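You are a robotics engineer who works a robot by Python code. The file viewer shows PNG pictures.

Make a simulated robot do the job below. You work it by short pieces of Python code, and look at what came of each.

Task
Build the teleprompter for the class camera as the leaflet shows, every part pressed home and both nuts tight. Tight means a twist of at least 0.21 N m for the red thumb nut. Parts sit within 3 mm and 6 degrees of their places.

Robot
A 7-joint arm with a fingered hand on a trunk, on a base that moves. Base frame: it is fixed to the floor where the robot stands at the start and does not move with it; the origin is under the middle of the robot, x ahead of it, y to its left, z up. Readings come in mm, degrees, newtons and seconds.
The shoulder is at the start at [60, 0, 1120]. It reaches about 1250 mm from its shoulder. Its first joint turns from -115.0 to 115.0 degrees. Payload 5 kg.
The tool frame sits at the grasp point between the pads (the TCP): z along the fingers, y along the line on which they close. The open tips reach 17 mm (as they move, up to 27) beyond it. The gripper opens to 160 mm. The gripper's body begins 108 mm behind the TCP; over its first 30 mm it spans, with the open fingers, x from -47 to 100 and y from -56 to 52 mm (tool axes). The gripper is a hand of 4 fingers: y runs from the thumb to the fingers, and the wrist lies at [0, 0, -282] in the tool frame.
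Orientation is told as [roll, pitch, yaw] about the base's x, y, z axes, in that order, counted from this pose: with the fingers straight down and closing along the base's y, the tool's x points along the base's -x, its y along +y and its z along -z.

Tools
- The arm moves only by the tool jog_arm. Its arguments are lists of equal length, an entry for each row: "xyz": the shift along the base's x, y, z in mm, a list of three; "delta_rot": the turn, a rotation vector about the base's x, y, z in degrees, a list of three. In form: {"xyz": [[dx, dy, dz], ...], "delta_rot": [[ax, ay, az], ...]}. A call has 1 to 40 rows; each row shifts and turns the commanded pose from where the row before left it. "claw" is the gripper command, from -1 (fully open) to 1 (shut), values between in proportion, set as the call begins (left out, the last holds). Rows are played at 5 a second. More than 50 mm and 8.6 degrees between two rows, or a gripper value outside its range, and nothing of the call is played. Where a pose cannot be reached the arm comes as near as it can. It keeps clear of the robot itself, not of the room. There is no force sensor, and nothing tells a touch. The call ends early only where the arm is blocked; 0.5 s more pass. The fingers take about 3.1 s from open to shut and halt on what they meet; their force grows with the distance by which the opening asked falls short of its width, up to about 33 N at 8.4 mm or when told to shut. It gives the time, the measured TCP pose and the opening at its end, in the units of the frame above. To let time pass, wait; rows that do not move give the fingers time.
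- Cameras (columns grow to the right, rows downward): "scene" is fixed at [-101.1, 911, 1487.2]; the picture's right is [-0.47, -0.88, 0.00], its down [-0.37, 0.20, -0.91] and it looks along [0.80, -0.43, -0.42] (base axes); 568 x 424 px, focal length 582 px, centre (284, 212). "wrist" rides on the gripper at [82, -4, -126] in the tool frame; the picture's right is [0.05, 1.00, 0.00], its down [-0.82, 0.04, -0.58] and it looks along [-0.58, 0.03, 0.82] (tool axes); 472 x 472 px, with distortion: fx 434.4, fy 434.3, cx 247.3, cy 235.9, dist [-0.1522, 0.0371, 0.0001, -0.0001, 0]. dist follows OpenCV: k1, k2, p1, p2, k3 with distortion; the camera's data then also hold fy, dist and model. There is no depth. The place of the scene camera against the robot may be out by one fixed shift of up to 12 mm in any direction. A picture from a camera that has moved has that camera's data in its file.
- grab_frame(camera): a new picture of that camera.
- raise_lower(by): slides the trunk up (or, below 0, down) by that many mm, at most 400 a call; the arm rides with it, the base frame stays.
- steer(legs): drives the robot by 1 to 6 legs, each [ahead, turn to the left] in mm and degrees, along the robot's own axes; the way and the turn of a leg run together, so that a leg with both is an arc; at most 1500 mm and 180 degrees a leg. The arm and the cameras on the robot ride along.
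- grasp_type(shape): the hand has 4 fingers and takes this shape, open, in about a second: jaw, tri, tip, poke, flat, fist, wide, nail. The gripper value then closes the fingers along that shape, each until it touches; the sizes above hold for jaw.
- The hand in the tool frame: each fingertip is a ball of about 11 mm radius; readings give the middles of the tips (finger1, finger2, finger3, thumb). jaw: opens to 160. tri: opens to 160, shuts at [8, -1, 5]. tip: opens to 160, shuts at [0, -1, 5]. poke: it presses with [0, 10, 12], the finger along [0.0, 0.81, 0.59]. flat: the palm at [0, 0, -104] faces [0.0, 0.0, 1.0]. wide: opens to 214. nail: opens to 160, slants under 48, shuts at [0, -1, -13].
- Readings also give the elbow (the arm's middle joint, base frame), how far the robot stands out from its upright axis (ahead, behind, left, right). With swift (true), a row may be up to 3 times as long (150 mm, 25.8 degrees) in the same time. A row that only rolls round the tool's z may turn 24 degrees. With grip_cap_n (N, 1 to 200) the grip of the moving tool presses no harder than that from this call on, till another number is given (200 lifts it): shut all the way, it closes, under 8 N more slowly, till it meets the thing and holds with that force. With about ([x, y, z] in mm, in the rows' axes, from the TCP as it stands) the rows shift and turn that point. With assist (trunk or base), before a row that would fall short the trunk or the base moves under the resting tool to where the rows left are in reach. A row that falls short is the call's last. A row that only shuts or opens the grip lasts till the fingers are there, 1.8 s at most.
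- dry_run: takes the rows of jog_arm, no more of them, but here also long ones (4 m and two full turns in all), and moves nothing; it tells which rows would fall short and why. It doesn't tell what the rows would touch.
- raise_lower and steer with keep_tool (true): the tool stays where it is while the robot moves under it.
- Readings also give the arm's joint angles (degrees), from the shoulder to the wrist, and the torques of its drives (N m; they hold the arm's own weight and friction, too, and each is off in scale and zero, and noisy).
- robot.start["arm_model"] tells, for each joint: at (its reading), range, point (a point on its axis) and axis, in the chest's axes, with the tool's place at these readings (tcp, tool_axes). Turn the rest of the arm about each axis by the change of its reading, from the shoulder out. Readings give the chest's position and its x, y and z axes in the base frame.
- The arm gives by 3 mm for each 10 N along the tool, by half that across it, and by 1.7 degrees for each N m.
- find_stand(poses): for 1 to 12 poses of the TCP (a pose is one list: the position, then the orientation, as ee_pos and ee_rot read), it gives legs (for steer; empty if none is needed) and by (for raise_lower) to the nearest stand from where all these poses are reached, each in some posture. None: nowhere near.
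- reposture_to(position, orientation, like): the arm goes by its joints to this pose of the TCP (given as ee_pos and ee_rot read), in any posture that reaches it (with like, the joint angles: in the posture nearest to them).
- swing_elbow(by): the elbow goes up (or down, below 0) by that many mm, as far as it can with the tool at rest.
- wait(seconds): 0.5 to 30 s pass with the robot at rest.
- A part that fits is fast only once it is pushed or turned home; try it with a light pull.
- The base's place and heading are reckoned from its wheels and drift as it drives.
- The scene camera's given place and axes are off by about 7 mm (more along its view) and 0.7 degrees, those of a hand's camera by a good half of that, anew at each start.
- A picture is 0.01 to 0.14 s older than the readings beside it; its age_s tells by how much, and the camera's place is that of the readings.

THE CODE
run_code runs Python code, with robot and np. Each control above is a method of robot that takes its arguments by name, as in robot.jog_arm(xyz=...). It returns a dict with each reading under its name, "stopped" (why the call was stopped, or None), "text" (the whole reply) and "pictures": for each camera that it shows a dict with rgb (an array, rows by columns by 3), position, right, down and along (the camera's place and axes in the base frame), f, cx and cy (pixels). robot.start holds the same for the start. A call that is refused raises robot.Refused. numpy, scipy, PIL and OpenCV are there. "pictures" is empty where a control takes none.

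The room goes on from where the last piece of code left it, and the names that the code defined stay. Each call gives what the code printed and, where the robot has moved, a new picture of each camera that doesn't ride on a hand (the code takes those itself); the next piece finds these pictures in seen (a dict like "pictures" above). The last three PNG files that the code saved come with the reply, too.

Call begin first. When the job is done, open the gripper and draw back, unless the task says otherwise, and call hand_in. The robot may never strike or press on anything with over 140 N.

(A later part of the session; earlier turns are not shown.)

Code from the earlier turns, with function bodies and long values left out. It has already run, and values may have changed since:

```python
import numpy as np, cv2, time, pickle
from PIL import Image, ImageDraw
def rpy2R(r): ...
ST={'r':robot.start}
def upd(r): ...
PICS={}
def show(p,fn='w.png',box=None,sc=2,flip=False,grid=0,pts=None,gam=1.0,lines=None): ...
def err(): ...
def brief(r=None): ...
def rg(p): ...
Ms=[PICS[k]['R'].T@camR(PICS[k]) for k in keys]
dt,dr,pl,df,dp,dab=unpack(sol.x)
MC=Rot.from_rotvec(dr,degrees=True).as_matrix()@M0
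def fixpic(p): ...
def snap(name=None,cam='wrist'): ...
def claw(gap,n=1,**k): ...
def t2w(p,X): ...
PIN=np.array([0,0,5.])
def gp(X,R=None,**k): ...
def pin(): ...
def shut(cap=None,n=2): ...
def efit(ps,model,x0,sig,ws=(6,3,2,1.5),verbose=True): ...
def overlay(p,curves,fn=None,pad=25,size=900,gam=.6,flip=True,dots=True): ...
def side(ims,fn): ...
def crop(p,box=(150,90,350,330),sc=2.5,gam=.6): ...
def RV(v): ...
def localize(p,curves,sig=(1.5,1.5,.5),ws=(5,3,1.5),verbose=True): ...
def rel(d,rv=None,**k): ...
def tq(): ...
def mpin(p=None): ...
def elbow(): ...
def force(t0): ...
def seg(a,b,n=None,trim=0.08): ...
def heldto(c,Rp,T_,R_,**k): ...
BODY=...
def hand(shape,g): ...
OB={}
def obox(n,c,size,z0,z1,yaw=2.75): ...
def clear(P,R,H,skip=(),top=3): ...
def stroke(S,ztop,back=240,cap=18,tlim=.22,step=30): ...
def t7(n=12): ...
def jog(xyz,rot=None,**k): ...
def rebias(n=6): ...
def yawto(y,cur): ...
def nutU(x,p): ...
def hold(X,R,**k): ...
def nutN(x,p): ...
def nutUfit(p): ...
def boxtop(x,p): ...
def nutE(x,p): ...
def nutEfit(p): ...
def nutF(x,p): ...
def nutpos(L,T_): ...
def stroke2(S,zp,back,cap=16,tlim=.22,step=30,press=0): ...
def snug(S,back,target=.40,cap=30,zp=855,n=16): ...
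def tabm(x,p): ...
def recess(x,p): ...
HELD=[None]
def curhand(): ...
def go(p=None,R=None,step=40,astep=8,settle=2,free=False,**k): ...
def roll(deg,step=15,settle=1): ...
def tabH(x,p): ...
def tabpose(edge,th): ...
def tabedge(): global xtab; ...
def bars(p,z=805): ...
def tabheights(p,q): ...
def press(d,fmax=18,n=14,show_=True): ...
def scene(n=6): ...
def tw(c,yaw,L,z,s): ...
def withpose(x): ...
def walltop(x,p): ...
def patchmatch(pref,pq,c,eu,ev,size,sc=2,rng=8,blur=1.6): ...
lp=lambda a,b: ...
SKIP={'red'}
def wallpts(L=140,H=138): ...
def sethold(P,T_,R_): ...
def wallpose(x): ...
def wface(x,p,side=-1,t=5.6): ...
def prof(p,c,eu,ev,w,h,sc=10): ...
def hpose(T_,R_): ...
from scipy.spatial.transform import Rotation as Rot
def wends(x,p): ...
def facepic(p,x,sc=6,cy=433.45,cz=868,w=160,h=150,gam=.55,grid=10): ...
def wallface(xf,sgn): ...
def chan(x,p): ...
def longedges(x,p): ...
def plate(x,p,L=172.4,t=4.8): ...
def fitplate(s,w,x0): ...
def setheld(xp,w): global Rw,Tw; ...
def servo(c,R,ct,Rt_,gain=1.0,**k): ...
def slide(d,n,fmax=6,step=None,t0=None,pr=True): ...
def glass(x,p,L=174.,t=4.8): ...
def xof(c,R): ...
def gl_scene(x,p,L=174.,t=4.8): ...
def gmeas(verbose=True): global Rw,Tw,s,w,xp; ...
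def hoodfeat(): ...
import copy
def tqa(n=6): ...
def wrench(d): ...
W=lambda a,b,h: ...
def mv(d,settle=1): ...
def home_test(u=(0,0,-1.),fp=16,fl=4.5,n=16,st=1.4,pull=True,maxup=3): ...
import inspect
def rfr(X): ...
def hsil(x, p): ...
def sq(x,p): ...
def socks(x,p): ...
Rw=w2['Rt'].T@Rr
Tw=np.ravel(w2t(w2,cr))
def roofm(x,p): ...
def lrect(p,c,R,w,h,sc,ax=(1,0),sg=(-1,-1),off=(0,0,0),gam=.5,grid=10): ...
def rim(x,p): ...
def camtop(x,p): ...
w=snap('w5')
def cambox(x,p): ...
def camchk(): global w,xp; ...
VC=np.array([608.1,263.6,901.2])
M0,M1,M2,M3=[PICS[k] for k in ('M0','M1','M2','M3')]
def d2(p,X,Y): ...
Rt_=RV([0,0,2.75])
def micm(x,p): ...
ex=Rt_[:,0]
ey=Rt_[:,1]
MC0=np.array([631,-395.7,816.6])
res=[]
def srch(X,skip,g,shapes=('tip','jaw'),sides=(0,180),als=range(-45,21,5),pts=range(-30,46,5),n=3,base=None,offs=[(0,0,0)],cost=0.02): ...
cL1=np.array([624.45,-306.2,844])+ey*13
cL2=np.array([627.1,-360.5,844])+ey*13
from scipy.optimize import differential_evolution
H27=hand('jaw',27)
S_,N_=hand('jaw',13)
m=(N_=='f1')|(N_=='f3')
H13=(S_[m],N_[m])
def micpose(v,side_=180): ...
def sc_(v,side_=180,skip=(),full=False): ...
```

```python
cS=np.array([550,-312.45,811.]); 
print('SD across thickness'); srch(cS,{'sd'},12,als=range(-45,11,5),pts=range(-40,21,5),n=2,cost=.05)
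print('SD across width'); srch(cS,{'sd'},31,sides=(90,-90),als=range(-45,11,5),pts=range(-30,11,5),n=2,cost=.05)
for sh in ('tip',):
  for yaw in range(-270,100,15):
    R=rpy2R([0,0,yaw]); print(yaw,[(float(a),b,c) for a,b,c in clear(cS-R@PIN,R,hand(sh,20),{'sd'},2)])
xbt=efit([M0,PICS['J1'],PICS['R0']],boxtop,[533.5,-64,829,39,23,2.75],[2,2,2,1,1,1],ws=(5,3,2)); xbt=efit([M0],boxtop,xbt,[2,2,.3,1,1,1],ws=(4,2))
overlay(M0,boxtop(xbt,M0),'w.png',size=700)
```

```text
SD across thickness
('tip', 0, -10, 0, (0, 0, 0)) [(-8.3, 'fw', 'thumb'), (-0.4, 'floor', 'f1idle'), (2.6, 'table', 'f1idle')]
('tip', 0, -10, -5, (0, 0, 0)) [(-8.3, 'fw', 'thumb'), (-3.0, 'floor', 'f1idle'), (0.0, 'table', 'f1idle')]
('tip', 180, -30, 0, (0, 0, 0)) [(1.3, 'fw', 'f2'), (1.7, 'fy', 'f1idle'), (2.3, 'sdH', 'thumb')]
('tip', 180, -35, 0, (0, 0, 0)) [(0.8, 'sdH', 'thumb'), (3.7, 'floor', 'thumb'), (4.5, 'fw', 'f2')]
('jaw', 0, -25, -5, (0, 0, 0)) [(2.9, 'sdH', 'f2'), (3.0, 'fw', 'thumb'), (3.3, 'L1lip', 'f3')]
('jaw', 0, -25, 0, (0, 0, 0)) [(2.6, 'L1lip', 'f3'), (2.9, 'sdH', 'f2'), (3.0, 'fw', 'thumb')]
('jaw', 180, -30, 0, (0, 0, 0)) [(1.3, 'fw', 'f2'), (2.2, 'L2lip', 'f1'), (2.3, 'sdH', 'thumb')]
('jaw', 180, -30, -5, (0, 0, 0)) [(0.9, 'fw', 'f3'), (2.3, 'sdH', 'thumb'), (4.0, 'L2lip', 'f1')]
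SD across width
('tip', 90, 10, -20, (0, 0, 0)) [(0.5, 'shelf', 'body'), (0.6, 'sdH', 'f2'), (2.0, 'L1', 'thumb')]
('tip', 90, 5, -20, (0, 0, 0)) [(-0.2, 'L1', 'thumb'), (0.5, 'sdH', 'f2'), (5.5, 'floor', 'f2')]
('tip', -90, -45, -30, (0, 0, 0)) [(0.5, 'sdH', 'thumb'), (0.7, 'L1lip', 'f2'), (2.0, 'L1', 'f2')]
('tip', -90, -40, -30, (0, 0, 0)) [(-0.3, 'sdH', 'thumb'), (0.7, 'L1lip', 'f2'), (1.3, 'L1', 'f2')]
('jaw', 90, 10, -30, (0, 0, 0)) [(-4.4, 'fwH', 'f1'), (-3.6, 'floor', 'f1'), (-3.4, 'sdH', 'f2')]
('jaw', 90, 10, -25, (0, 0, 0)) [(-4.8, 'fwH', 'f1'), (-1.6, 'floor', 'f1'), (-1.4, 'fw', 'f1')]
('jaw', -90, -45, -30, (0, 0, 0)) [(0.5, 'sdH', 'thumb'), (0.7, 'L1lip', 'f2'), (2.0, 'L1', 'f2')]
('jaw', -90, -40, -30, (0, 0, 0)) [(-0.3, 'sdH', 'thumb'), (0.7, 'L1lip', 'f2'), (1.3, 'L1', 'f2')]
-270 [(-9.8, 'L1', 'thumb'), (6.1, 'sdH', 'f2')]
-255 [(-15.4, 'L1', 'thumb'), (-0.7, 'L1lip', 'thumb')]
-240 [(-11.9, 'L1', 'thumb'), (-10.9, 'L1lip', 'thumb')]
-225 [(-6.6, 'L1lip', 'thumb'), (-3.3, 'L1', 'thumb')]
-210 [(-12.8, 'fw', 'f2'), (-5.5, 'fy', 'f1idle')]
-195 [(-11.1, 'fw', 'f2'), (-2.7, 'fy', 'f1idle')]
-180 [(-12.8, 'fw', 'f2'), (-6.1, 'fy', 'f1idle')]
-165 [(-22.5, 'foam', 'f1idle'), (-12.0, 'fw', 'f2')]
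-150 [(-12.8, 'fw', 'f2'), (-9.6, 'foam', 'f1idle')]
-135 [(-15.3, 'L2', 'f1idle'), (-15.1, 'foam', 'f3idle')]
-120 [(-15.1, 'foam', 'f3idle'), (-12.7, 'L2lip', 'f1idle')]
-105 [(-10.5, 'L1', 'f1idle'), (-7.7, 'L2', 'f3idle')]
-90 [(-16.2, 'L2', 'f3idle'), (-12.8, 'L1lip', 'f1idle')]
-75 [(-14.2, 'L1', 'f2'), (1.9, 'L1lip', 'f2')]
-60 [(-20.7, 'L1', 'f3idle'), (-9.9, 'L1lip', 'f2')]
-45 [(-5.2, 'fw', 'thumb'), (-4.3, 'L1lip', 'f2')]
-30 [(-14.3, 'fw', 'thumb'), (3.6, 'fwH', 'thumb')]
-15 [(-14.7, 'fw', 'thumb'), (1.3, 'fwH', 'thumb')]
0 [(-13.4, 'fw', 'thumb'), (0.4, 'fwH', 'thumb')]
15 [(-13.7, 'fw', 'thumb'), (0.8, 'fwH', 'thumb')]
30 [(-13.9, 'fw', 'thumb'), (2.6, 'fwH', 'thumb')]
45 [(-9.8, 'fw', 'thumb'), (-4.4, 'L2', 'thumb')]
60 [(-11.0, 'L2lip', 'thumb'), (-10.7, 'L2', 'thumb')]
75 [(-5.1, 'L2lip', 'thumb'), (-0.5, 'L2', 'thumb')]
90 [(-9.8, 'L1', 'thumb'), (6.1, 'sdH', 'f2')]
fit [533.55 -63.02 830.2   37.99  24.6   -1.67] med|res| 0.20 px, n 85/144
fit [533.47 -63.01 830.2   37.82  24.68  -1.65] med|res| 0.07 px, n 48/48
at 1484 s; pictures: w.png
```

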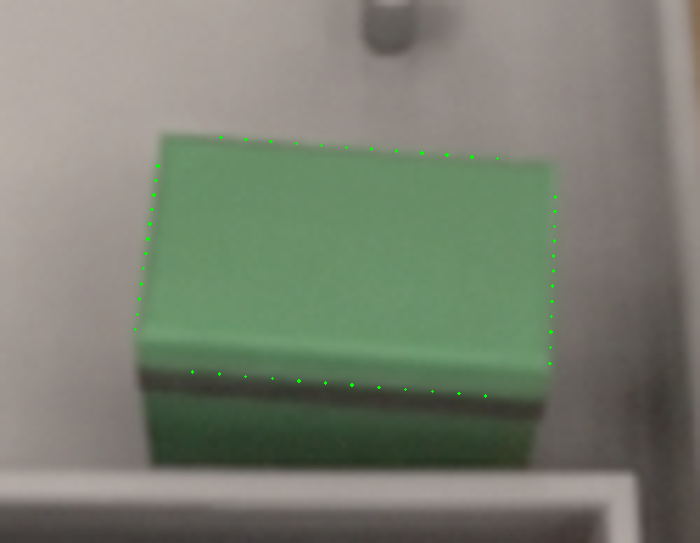

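```python
U0,U1,U2=[PICS[k] for k in ('U0','U1','U2')]
for p in (U0,U1,U2):
    x=efit(p,camtop,np.r_[VC,180,0,0],[2,2,.3,.5,.05,.05],ws=(5,3,2))
    sh=localize(p,camtop(np.r_[VC,180,0,0],p),ws=(5,3,1.5))
def sqz(x,p):
    cx,cy,z,lx,ly=x; W=lambda a,b:np.array([cx+a*lx/2,cy+b*ly/2,z])
    return [seg(W(-1,-1),W(1,-1),10,.15),seg(W(1,-1),W(1,1),8,.15),seg(W(1,1),W(-1,1),10,.15),seg(W(-1,1),W(-1,-1),8,.15)]
xsh=efit([U0,U1,U2],sqz,[608.1,281.6,911.2,20.5,20.5],[1,1,1,1,1],ws=(3,2,1.5))
xsl=efit([U0,U1,U2],sqz,[608.1,235.6,901.2,26,5],[1,1,.05,1,1],ws=(2,1.5))
I3=np.eye(3)
Image.fromarray(np.hstack([lrect(p,VC,I3,70,50,9,ax=(0,1),sg=(1,-1),off=(0,-55,-23),grid=5) for p in (U0,U2,)]+[lrect(U0,VC,I3,70,50,9,ax=(0,1),sg=(1,-1),off=(0,-55,-39),grid=5)])).save('w.png')
Image.fromarray(np.hstack([lrect(U1,VC,I3,40,70,10,ax=(0,1),sg=(1,-1),off=(0,-3,0),grid=5),lrect(U1,VC,I3,40,70,10,ax=(0,1),sg=(1,-1),off=(0,-3,10),grid=5),lrect(U2,VC,I3,40,70,10,ax=(0,1),sg=(1,-1),off=(0,-3,0),grid=5)])).save('w2.png')
```

```text
fit [606.72 264.1  902.27 180.59  -0.03  -0.  ] med|res| 0.19 px, n 55/56
fit [ 1.54 -0.25 -1.54] med|res| 0.28 px, n 55/56
fit [608.13 264.43 901.84 180.3   -0.     0.  ] med|res| 0.19 px, n 52/56
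fit [-0.07 -0.78 -0.71] med|res| 0.17 px, n 52/56
fit [608.34 263.73 901.44 180.54  -0.     0.01] med|res| 0.28 px, n 56/56
fit [-0.32 -0.14 -0.14] med|res| 0.38 px, n 56/56
fit [607.91 281.04 910.74  20.74  19.03] med|res| 0.20 px, n 105/108
fit [608.06 235.27 901.23  27.01   5.16] med|res| 0.18 px, n 108/108
at 1484 s; pictures: w.png, w2.png
```

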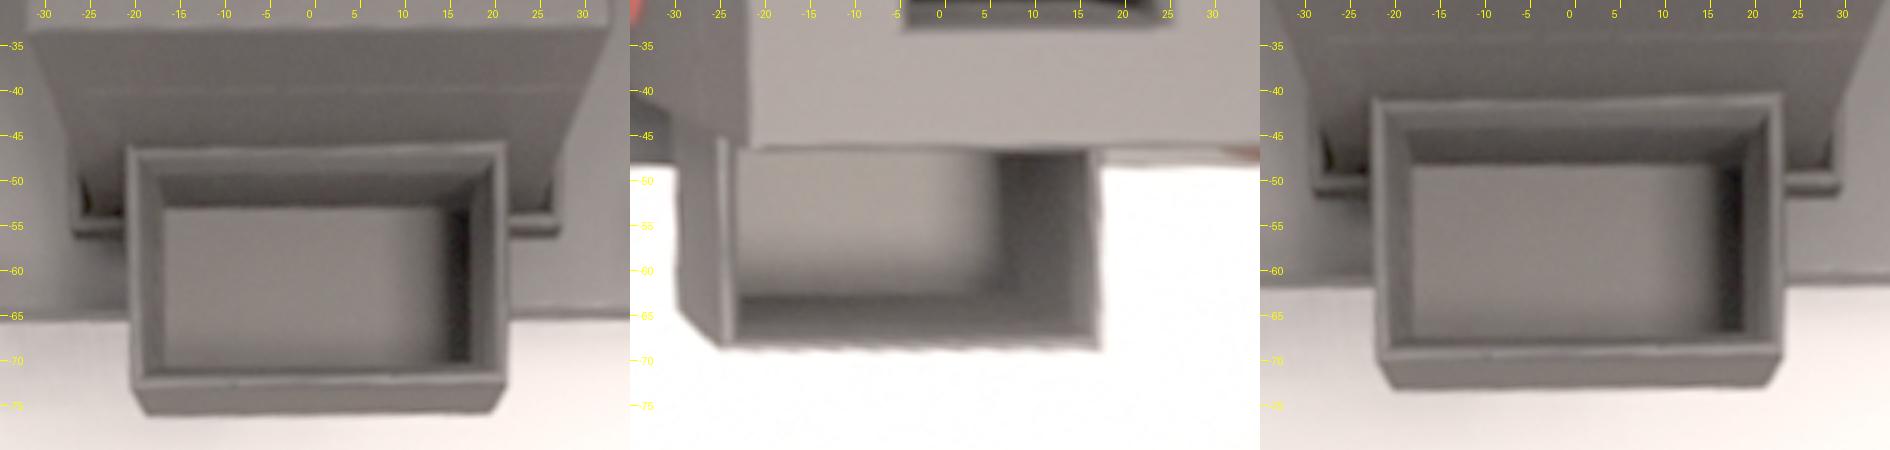

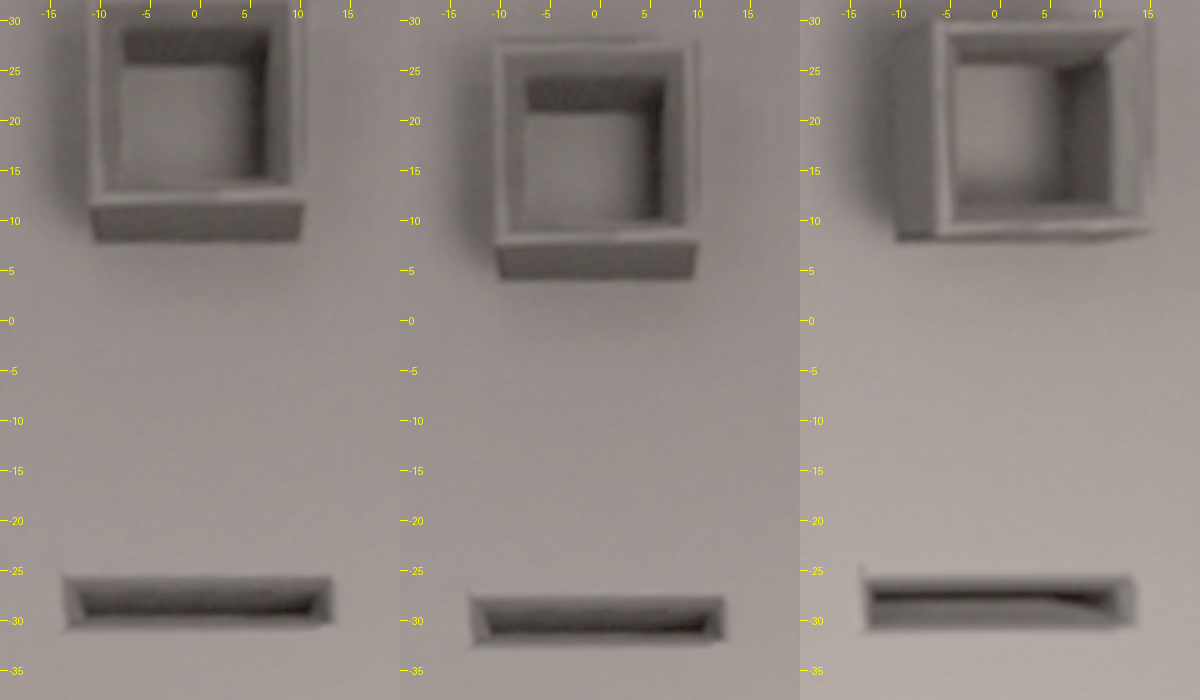

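```python
BH=np.array([608.6,207.3,867.]); SHOE=np.array([607.95,281.6,911.]); SLOT=np.array([608.3,235.3,901.2])
obox('batt',(533.5,-65.2),(38,20.5),785,830.2,-1.65); obox('camB',BH,(44.5,28),848,867,0)
gp([560,-200,950],[0,0,-90],settle=0); gp([560,60,960],[0,0,-30],settle=0); upd(robot.grasp_type(shape='tip')); claw(50,4)
gp([545,60,950],[0,0,88.3]); print(elbow(),ST['r']['joint angles'])
G=np.array([533.5,-65.2,821.5]); Rg=rpy2R([1.5,0,88.3]); print(clear(G-Rg@PIN,Rg,hand('tip',50),{'batt'},3))
gp(G+[0,0,100],Rg); print(elbow(),ST['r']['joint angles'])
SKIP.clear(); SKIP.add('batt')
gp(G+[0,0,35],Rg); print(elbow(),brief(),mpin())
w=snap('w1'); show(w,'w.png',sc=2,flip=True,gam=.6)
```

```text
[ 243.32   13.55 1583.  ] [2.1, 16.9, 7.0, 127.3, -3.1, 35.8, -169.2]
[(np.float64(9.6), 'glassH', 'f2'), (np.float64(24.0), 'floor', 'thumb'), (np.float64(27.0), 'table', 'thumb')]
[ 255.31  -81.85 1573.7 ] [30.3, 20.9, 22.7, 128.5, -14.6, 34.3, -172.5]
t 1498.8 pos [534.19 -61.53 860.7 ] rpy [ 1.4  0.1 88.3] gap 50.7 err [ 0.56  3.67 -0.8 ] [-0.1 -0.1  0. ] 
Traceback (most recent call last):
  File "code213", line 9, in <module>
    gp(G+[0,0,35],Rg); print(elbow(),brief(),mpin())
                                             ~~~~^^
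  File "code33", line 3, in mpin
    p=p or snap('m'); return t2w(p,PIN)
           ~~~~^^^^^
  File "code16", line 19, in snap
    return fixpic(p) if cam=='wrist' else p
           ~~~~~~^^^
  File "code16", line 10, in fixpic
    Rc=camR(p); Ra=Rc@M0.T; Pa=p['position']-Ra@T0
                      ^^^^
AttributeError: 'dict' object has no attribute 'T'
at 1499 s; pictures: scene
```

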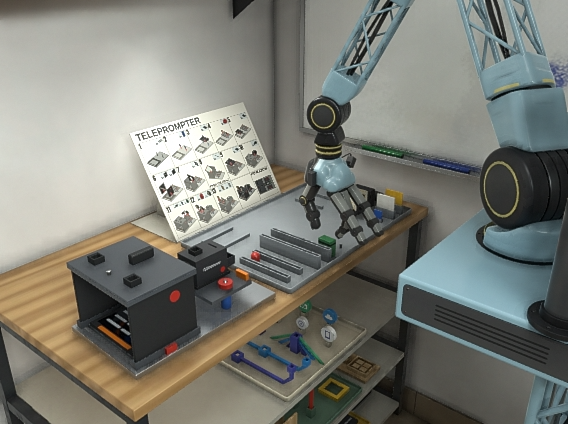

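```python
import linecache
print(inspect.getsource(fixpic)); 
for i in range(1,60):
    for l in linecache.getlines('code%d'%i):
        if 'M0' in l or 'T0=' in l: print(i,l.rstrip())
p=PICS['w2']; print(p['raw'], p['R'], p['cR'], p['tcp'], p['cp'])
import types
used=set()
for n,f in list(globals().items()):
    if isinstance(f,types.FunctionType) and f.__code__.co_filename.startswith('code'):
        def names(c):
            s=set(c.co_names)
            for k in c.co_consts:
                if isinstance(k,types.CodeType): s|=names(k)
            return s
        used|={x for x in names(f.__code__) if x in globals() and not callable(globals()[x]) and not isinstance(globals()[x],types.ModuleType)}
print(sorted(used))
```

```text
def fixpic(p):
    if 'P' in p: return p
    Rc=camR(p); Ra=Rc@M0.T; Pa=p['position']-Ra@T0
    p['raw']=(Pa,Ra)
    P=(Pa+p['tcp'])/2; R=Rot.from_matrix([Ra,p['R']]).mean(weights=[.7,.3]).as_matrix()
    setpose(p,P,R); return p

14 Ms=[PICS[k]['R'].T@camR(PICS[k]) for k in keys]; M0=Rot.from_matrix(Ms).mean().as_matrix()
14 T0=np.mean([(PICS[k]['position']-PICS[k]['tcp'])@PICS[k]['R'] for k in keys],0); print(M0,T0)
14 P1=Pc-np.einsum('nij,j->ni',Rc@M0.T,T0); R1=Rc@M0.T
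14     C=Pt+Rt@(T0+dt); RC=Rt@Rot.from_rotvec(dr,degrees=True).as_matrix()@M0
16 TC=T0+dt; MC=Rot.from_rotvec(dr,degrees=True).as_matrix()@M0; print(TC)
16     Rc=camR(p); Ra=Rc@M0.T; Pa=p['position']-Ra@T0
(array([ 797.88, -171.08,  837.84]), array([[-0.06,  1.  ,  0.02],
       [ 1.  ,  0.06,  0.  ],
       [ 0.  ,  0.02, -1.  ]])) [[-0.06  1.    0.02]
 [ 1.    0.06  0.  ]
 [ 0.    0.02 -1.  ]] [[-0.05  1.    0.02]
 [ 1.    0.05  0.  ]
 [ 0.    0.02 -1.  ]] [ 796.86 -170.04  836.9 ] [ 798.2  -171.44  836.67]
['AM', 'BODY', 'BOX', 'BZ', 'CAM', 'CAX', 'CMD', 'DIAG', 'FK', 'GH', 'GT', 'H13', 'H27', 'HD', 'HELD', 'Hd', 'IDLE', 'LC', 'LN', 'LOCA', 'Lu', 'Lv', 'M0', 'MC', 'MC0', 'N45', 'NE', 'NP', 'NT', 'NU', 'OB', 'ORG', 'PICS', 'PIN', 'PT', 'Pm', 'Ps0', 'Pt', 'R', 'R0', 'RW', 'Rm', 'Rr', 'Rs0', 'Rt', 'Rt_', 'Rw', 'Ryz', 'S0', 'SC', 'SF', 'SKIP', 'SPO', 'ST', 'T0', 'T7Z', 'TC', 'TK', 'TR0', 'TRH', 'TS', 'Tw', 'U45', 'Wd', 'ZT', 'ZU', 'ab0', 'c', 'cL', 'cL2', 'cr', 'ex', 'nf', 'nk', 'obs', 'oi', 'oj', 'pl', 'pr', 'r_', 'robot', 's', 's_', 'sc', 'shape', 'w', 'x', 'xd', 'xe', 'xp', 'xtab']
at 1499 s; pictures: none, as the robot has not moved
```

```python
M0=Rot.from_matrix(Ms).mean().as_matrix(); print(np.abs(RV(dr)@M0-MC).max())
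PICS.pop('m',None)
print(mpin())
w=snap('w1'); show(w,'w.png',sc=2,flip=True,gam=.6)
def btop(x,p): return boxtop(x,p)
xbt=efit([w],boxtop,[533.5,-65.2,830.2,38,20.5,-1.65],[2,2,.3,1,1,1],ws=(5,3,2)); overlay(w,boxtop(xbt,w),'w2.png',size=700)
```

```text
0.0
[533.04 -62.06 856.66]
fit [535.01 -64.57 830.21  37.79  24.74  -1.94] med|res| 0.16 px, n 48/48
at 1499 s; pictures: w.png, w2.png
```

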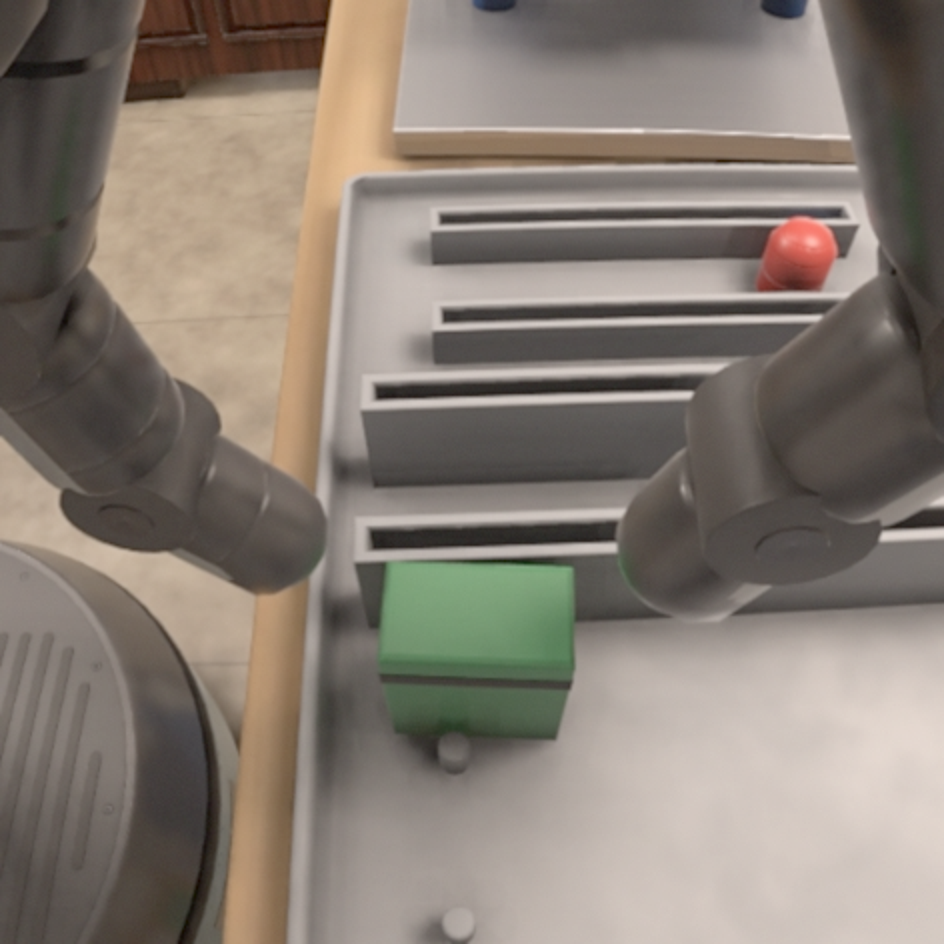

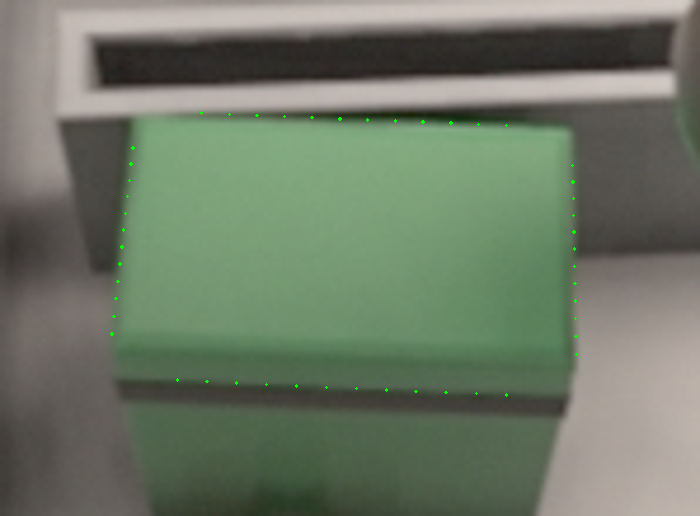

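```python
def batt(x,p):
    c,R=wallpose(x); lx,ly,H,s1,s2=x[6:11]; W=lambda a,b,z=0:c+R@np.array([a*lx/2,b*ly/2,-z])
    v=R.T@(p['position']-c); f=1 if v[1]>0 else -1
    C=[seg(W(-1,-f),W(1,-f),12,.12),seg(W(1,-1),W(1,1),6,.2),seg(W(-1,-1),W(-1,1),6,.2),seg(W(-1,f,s1),W(1,f,s1),12,.1),seg(W(-1,f,s2),W(1,f,s2),12,.1)]
    if f<0: C+=[seg(W(-1,f,12),W(-1,f,H),10,.1),seg(W(1,f,12),W(1,f,H),10,.1),seg(W(0.2,f,H),W(1,f,H),8,.1),seg(W(-1,f,H),W(-.5,f,H),4,.1)]
    return C
xb=efit([w],batt,[535,-63.4,829.5,-1.9,0,0,38,22,44,5,9],[2,2,.3,1,.01,.01,.5,.3,1,1,1],ws=(4,3,2)); overlay(w,batt(xb,w),'w2.png',size=700)
d=xb[:3]-mpin(w); print(d)
rel([d[0],d[1],-20],step=10); rel([0,0,d[2]+20-8.5],step=6,free=True); print(mpin(),pin())
t0=tq(); shut(18,3); print(brief(), force(t0)[:3].round(1), ST['r']['fingertips'])
w2=snap('w2'); x2=efit([w2],batt,xb,[1.5,1.5,.5,2,.5,.5,.01,.01,.01,.01,.01],ws=(5,3,2)); setheld(x2,w2)
for i in range(3): mv([0,0,5],1)
rel([0,0,45],step=12)
w=snap('w3'); side([crop(w2,(100,100,372,400),2.5,.6),crop(w,(100,100,372,400),2.5,.6)],'w.png')
x2=efit([w],batt,np.r_[xof(np.ravel(t2w(w,Tw)),w['Rt']@Rw),xb[6:]],[1,1,.5,2,1.5,1.5,.01,.01,.01,.01,.01],ws=(5,3,2)); setheld(x2,w)
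```

```text
fit [535.07 -62.85 829.52  -1.72  -0.    -0.    37.92  22.09  44.54   6.92   6.94] med|res| 0.13 px, n 78/80
[  2.03  -0.79 -27.14]
[534.45 -64.11 821.27] [535.53 -65.99 820.86]
t 1503.5 pos [535.39 -63.86 826.2 ] rpy [ 1.4  0.1 88.3] gap 33.7 err [-0.28  2.13  0.34] [-0.1 -0.1  0. ] 
None [ 0.6  0.  -1.3] [[30.0, 98.5, 3.1], [-0.9, 24.5, 5.5], [-30.0, 100.3, 2.7], [0.0, -29.7, 3.9]]
fit [536.42 -63.58 830.45  -1.38  -0.2    0.53  37.92  22.09  44.54   6.92   6.94] med|res| 0.18 px, n 76/80
held [-0.55 -1.62 -4.43] [179.95   0.83 -90.29]
fit [536.76 -63.01 889.56  -1.98  -0.3   -0.81  37.92  22.09  44.54   6.92   6.94] med|res| 0.18 px, n 78/80
held [-0.83 -0.89 -3.86] [179.93   2.16 -89.74]
at 1507 s; pictures: scene, w2.png, w.png
```

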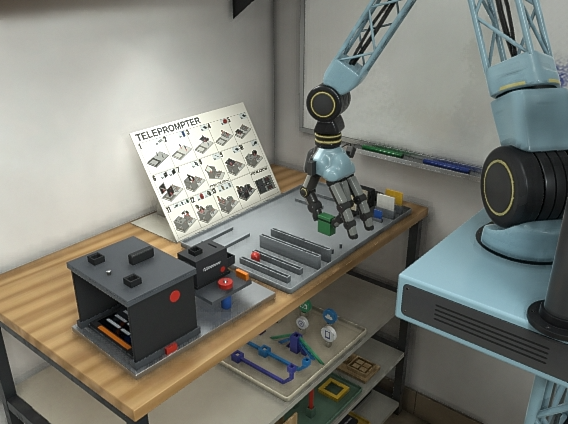

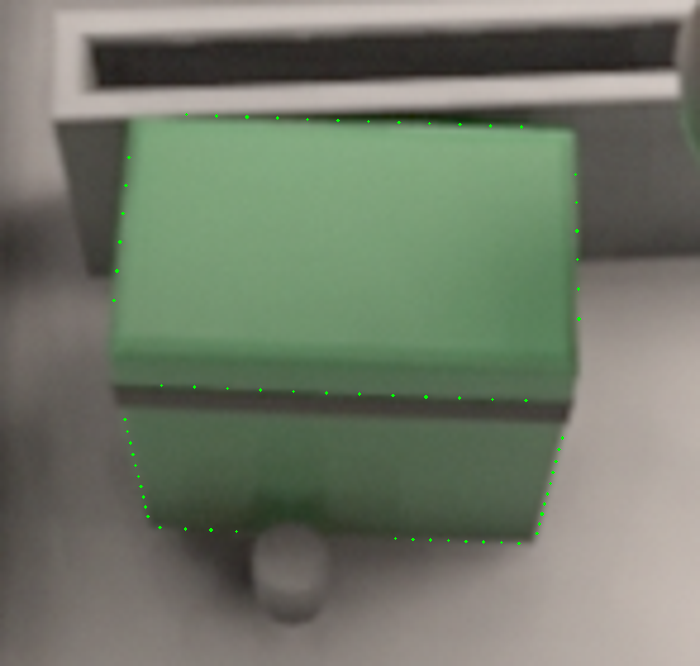

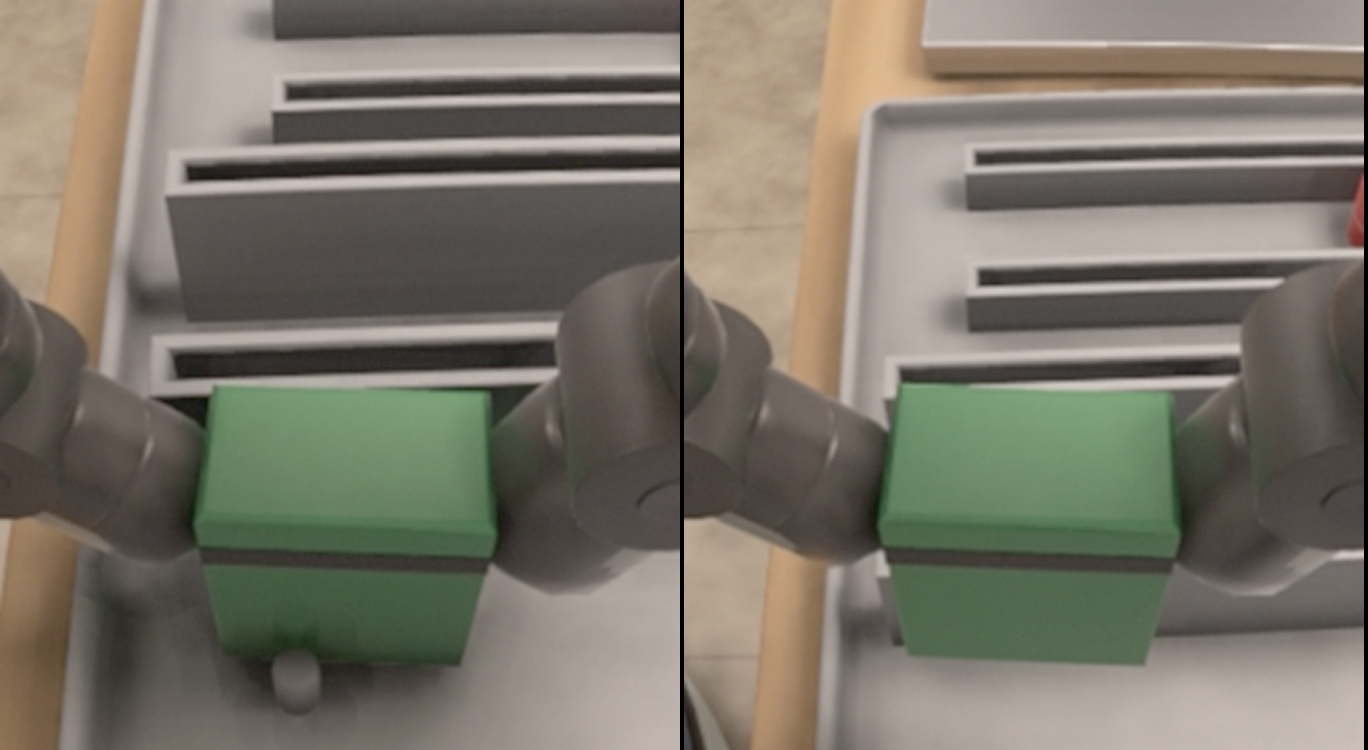

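```python
sethold([[a,0,-h,11] for a in (-8,8) for h in (11,22,33)],Tw,Rw); OB.pop('batt'); SKIP.clear()
heldto([560,0,950],RV([0,0,.5]),Tw,Rw,settle=0)
heldto([608.6,190,945],RV([0,0,.5]),Tw,Rw,settle=0)
heldto([608.6,198,922],RV([0,0,.5]),Tw,Rw,settle=3,step=10); print(hpose(Tw,Rw),err())
w=snap('w5'); show(w,'w.png',sc=2,flip=True,gam=.6)
CAMX=np.r_[VC,180.5,0,0]
def camfeat(p=None):
    c,R=wallpose(CAMX); W=lambda a,b,z=0:c+R@np.array([a*29,b*42.25,z])
    return [seg(W(-1,-1),W(1,-1),12,.1),seg(W(1,-1),W(1,.3),12,.1),seg(W(-1,.3),W(-1,-1),12,.1)]+sqz(np.r_[SHOE[:2]-[0,.3],910.8,20.7,19.6],None)
w1=copy.deepcopy(w); sh=localize(w1,camfeat(),sig=(2,2,1),ws=(6,4,2)); overlay(w1,camfeat()+sqz(np.r_[BH,44.5,28],None),'w2.png',size=900)
```

```text
(array([607.27, 199.32, 921.63]), array([ 0.22, -0.06,  0.54])) (array([-1.32,  1.33, -0.37]), array([ 0.22, -0.06,  0.04]))
fit [ 1.36 -0.34 -1.72] med|res| 0.31 px, n 63/72
at 1510 s; pictures: scene, w.png, w2.png
```

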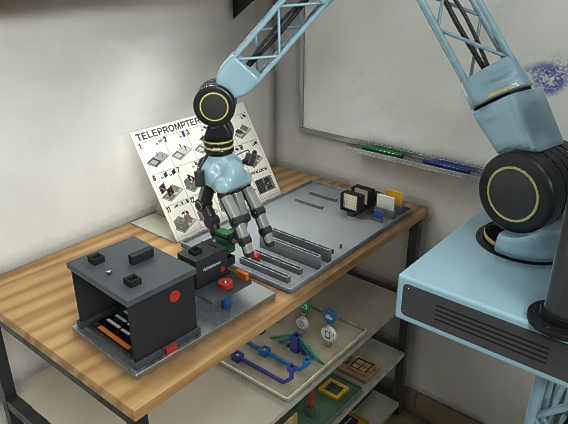

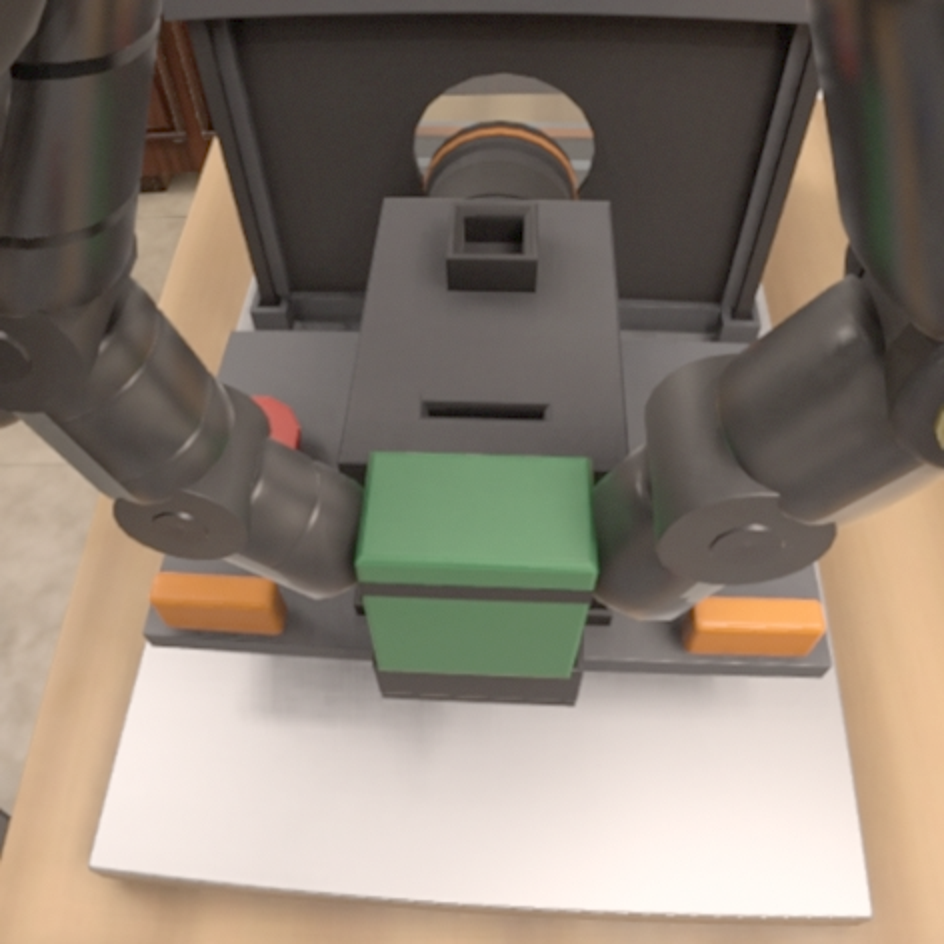

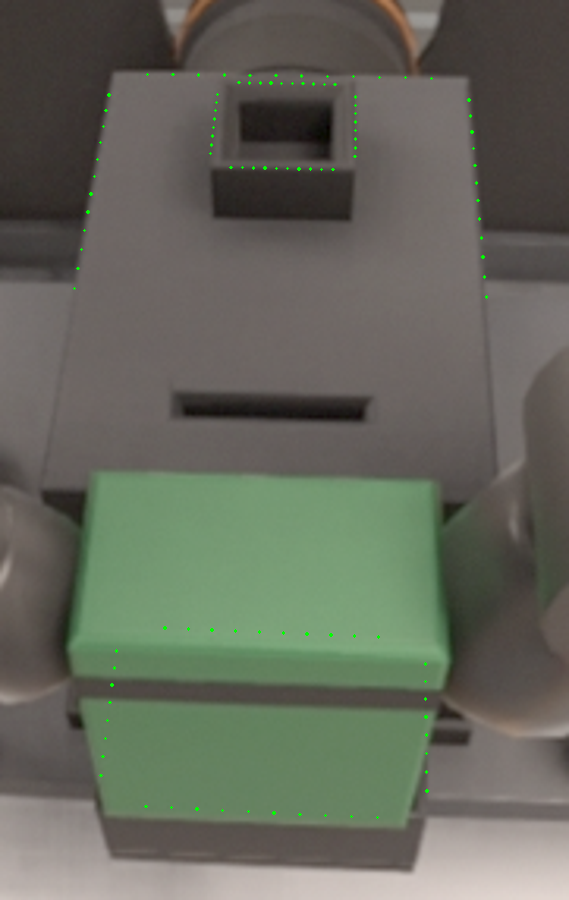

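```python
def battchk():
    global w,w1
    w=snap('w5'); w1=copy.deepcopy(w); sh=localize(w1,camfeat(),sig=(2,2,1),ws=(6,4,2),verbose=False)
    x2=efit([w1],batt,np.r_[xof(np.ravel(t2w(w1,Tw)),w1['Rt']@Rw),xb[6:]],[1,1,.5,2,1.,1.,.01,.01,.01,.01,.01],ws=(4,3,2),verbose=False); c,R=wallpose(x2)
    print('shift',sh,'top',c,'bottom',c+R@[0,0,-44.5],x2[3:6]); return c,R
c,R=battchk(); servo(c,R,np.r_[BH[:2],915.5],RV([0,0,.5]),gain=.95); c,R=battchk()
show(w,'w.png',box=(130,60,340,300),sc=4,flip=True,gam=.5)
```

```text
shift [ 1.37 -0.38 -1.7 ] top [608.25 200.07 918.64] bottom [607.68 199.69 874.15] [ 0.9  -0.48  0.75]
shift [ 0.47 -1.86 -2.15] top [607.78 206.9  916.2 ] bottom [607.66 206.85 871.7 ] [ 0.91 -0.06  0.15]
at 1511 s; pictures: scene, w.png
```

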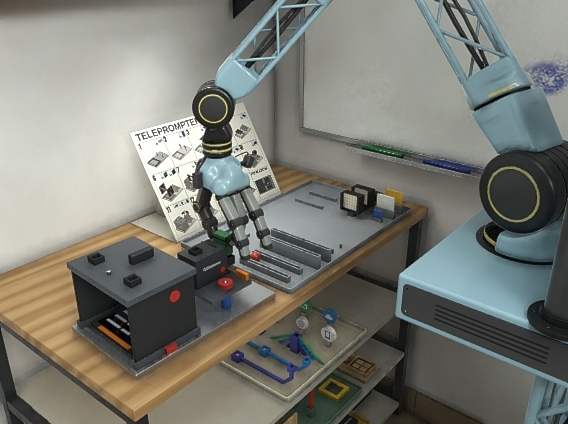

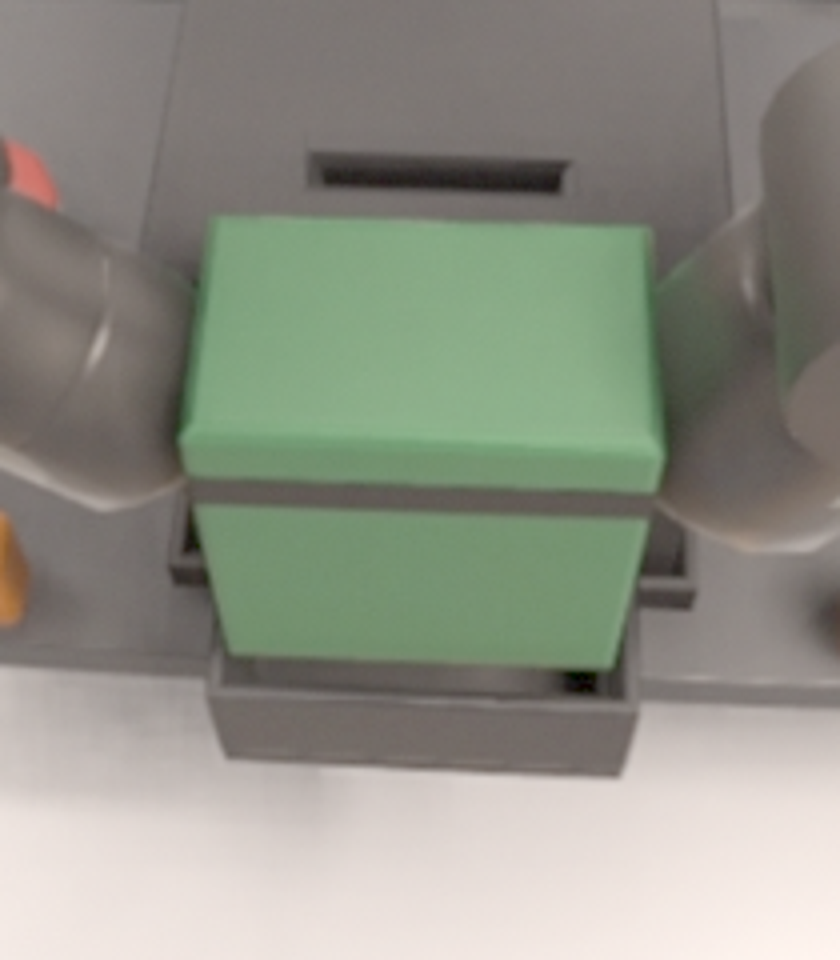

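```python
def insert(n,st=1.5,fmax=6,t0=None,side_=2.5):
    t0=tq() if t0 is None else t0
    for i in range(n):
        mv([0,0,-st]); f=force(t0); print(hpose(Tw,Rw)[0].round(1),f[:3].round(1))
        if f[2]>fmax: break
        if abs(f[1])>side_ or abs(f[0])>side_: mv([np.clip(f[0]*.17,-.7,.7),np.clip(f[1]*.17,-.7,.7),0])
    return t0
mv([.4,.2,0],0); t0=insert(18)
w=snap('w6'); show(w,'w.png',box=(130,60,340,330),sc=4,flip=True,gam=.5)
```

```text
[607.  208.1 916.7] [ 0.5 -0.  -0.5]
[609.5 207.2 915.2] [ 0.6 -0.3 -0.3]
[609.8 208.  914.8] [ 0.9 -0.6 -1.2]
[610.3 209.6 913.1] [ 0.5  0.3 -1.5]
[607.9 206.9 911.3] [ 0.7  0.3 -1.8]
[608.8 207.1 909.7] [ 0.8 -0.2  0.9]
[609.5 207.8 909.5] [1.  0.2 0.3]
[608.7 207.  907.2] [ 0.9 -0.4  2. ]
[608.4 208.8 906.2] [ 0.6 -0.4  2.7]
[608.1 209.6 906.2] [ 0.5 -0.5  1.8]
[608.6 208.3 904.3] [ 1.2 -0.6  3.2]
[609.  208.6 904.2] [ 0.1 -0.5  6.7]
at 1518 s; pictures: scene, w.png
```

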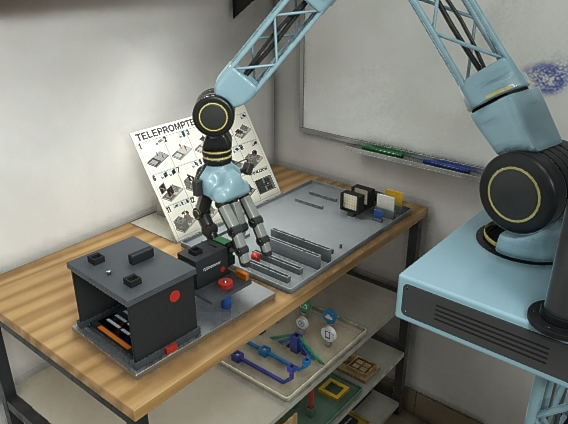

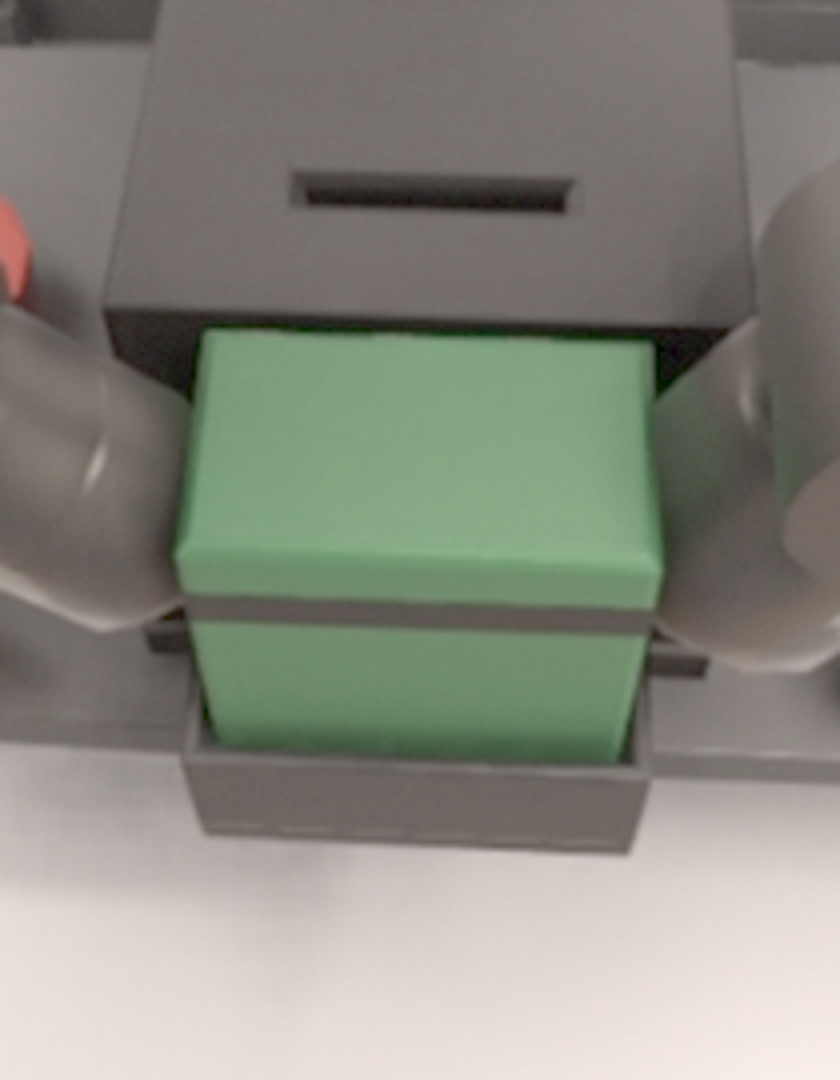

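```python
c,R=battchk()
t0=insert(8,1.3,fmax=15,t0=t0)
c,R=battchk(); print(ST['r']['finger_gap'])
show(w,'w.png',box=(130,60,340,330),sc=4,flip=True,gam=.5)
s=scene(8); show(s,'s.png',box=(185,205,275,285),sc=11,gam=.6)
```

```text
shift [-0.24 -1.1  -2.04] top [608.85 208.38 899.74] bottom [609.68 210.37 855.3 ] [ 0.39  2.56 -1.09]
[608.8 207.4 902.4] [0.4 0.  6.9]
[609.9 207.8 900.6] [-0.6 -0.4 10.1]
[608.5 207.9 898.9] [1.3 0.3 8.4]
[608.7 207.  898.2] [2.2 0.8 8.3]
[608.6 207.  897.3] [ 3.1  0.8 10.6]
[608.9 207.1 897. ] [-0.  -0.9 12.4]
[608.9 207.1 896.8] [ 0.2 -0.9 13.7]
[609.3 207.1 896.3] [ 0.2 -1.4 17.6]
shift [ 0.67  0.1  -1.44] top [608.82 207.81 895.61] bottom [608.47 206.42 851.14] [ 1.45 -1.78  0.49]
34.5
at 1524 s; pictures: scene, w.png, s.png
```

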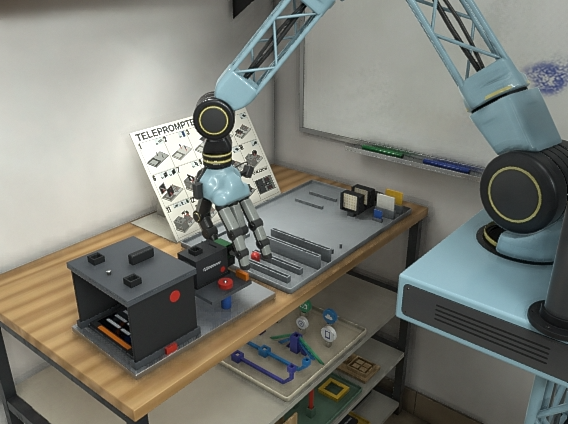

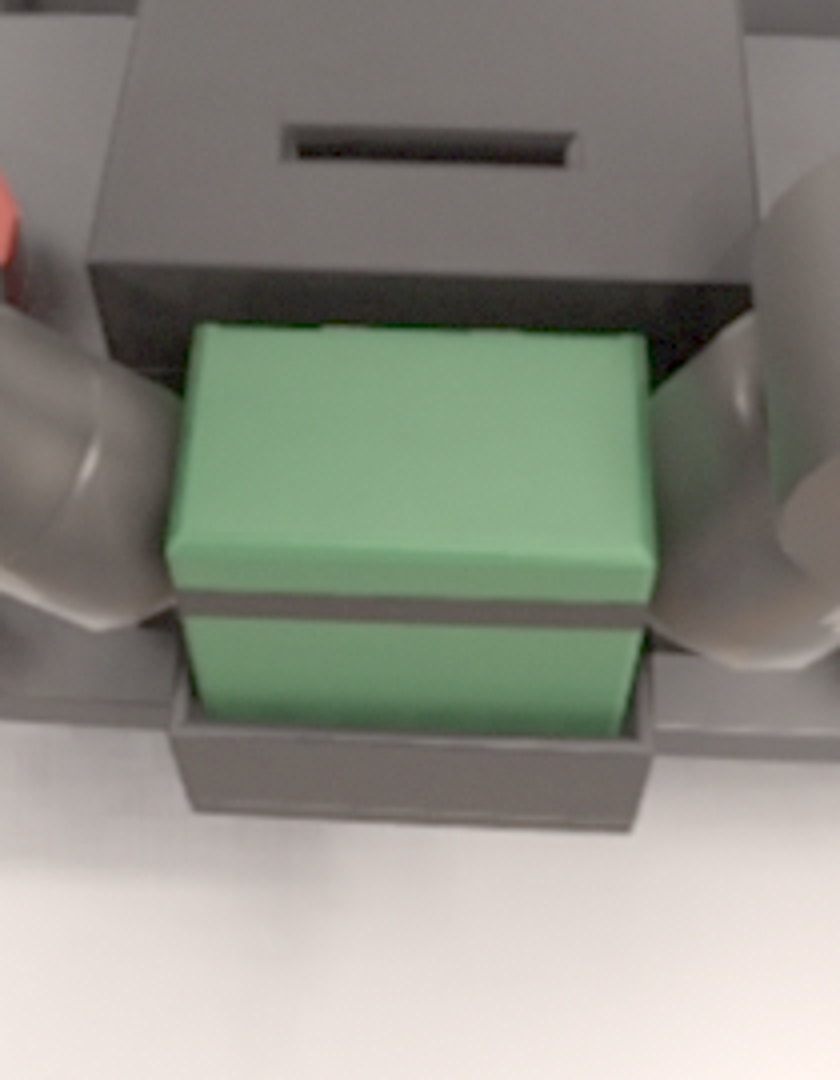

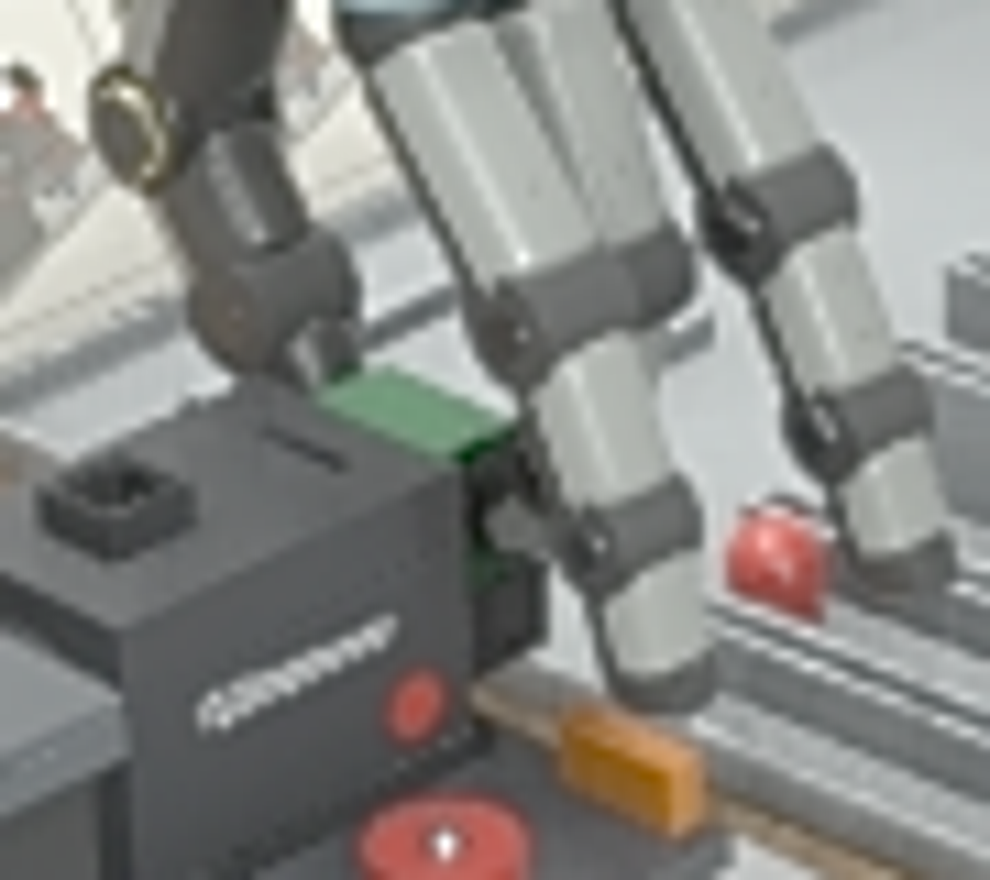

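```python
def pulltest(t0,fl=4.5,n=14,st=1.4):
    z0=mpin()[2]; out=[]
    for j in range(n):
        mv([0,0,st]); f=force(t0)[2]; d=mpin()[2]-z0; out.append((round(float(d),1),round(float(f),1)))
        if f<-fl or d>3.5: break
    print('pull',out); return j+1
def repress(t0,f=12,n=14):
    for j in range(n):
        mv([0,0,-2]); F=force(t0)[2]
        if F>f: break
    print('repress',mpin().round(1),round(F,1))
    for j in range(n):
        mv([0,0,1.5]); F=force(t0)[2]
        if F<3: break
pulltest(t0); repress(t0,14); c,R=battchk()
claw(46,3); HELD[0]=None; rel([0,-4,0],free=True,settle=0); rel([0,0,45],free=True,step=15)
obox('batt',BH,(38,22),851,895.6,0.5)
w=snap('w7'); w1=copy.deepcopy(w); localize(w1,camfeat(),sig=(2,2,1),ws=(6,4,2))
x2=efit([w1],batt,np.r_[BH[:2],895.6,.5,0,0,xb[6:]],[1,1,1,2,1.,1.,.01,.01,.01,.01,.01],ws=(4,3,2)); show(w,'w.png',sc=2,flip=True,gam=.6)
```

```text
pull [(0.1, 16.2), (0.5, 8.2), (-0.1, 6.6), (0.1, 4.9), (0.4, 1.1), (2.3, -3.6), (2.5, -6.4)]
repress [607.2 206.3 887.4] 16.6
shift [ 0.74 -0.85 -1.46] top [608.57 207.35 896.7 ] bottom [608.58 205.13 852.25] [ 1.29 -2.86  0.06]
fit [-0.19 -0.5  -0.9 ] med|res| 0.33 px, n 69/72
fit [608.56 207.06 897.33   1.61  -5.     0.57  37.92  22.09  44.54   6.92   6.94] med|res| 0.11 px, n 59/80
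at 1536 s; pictures: scene, w.png
```

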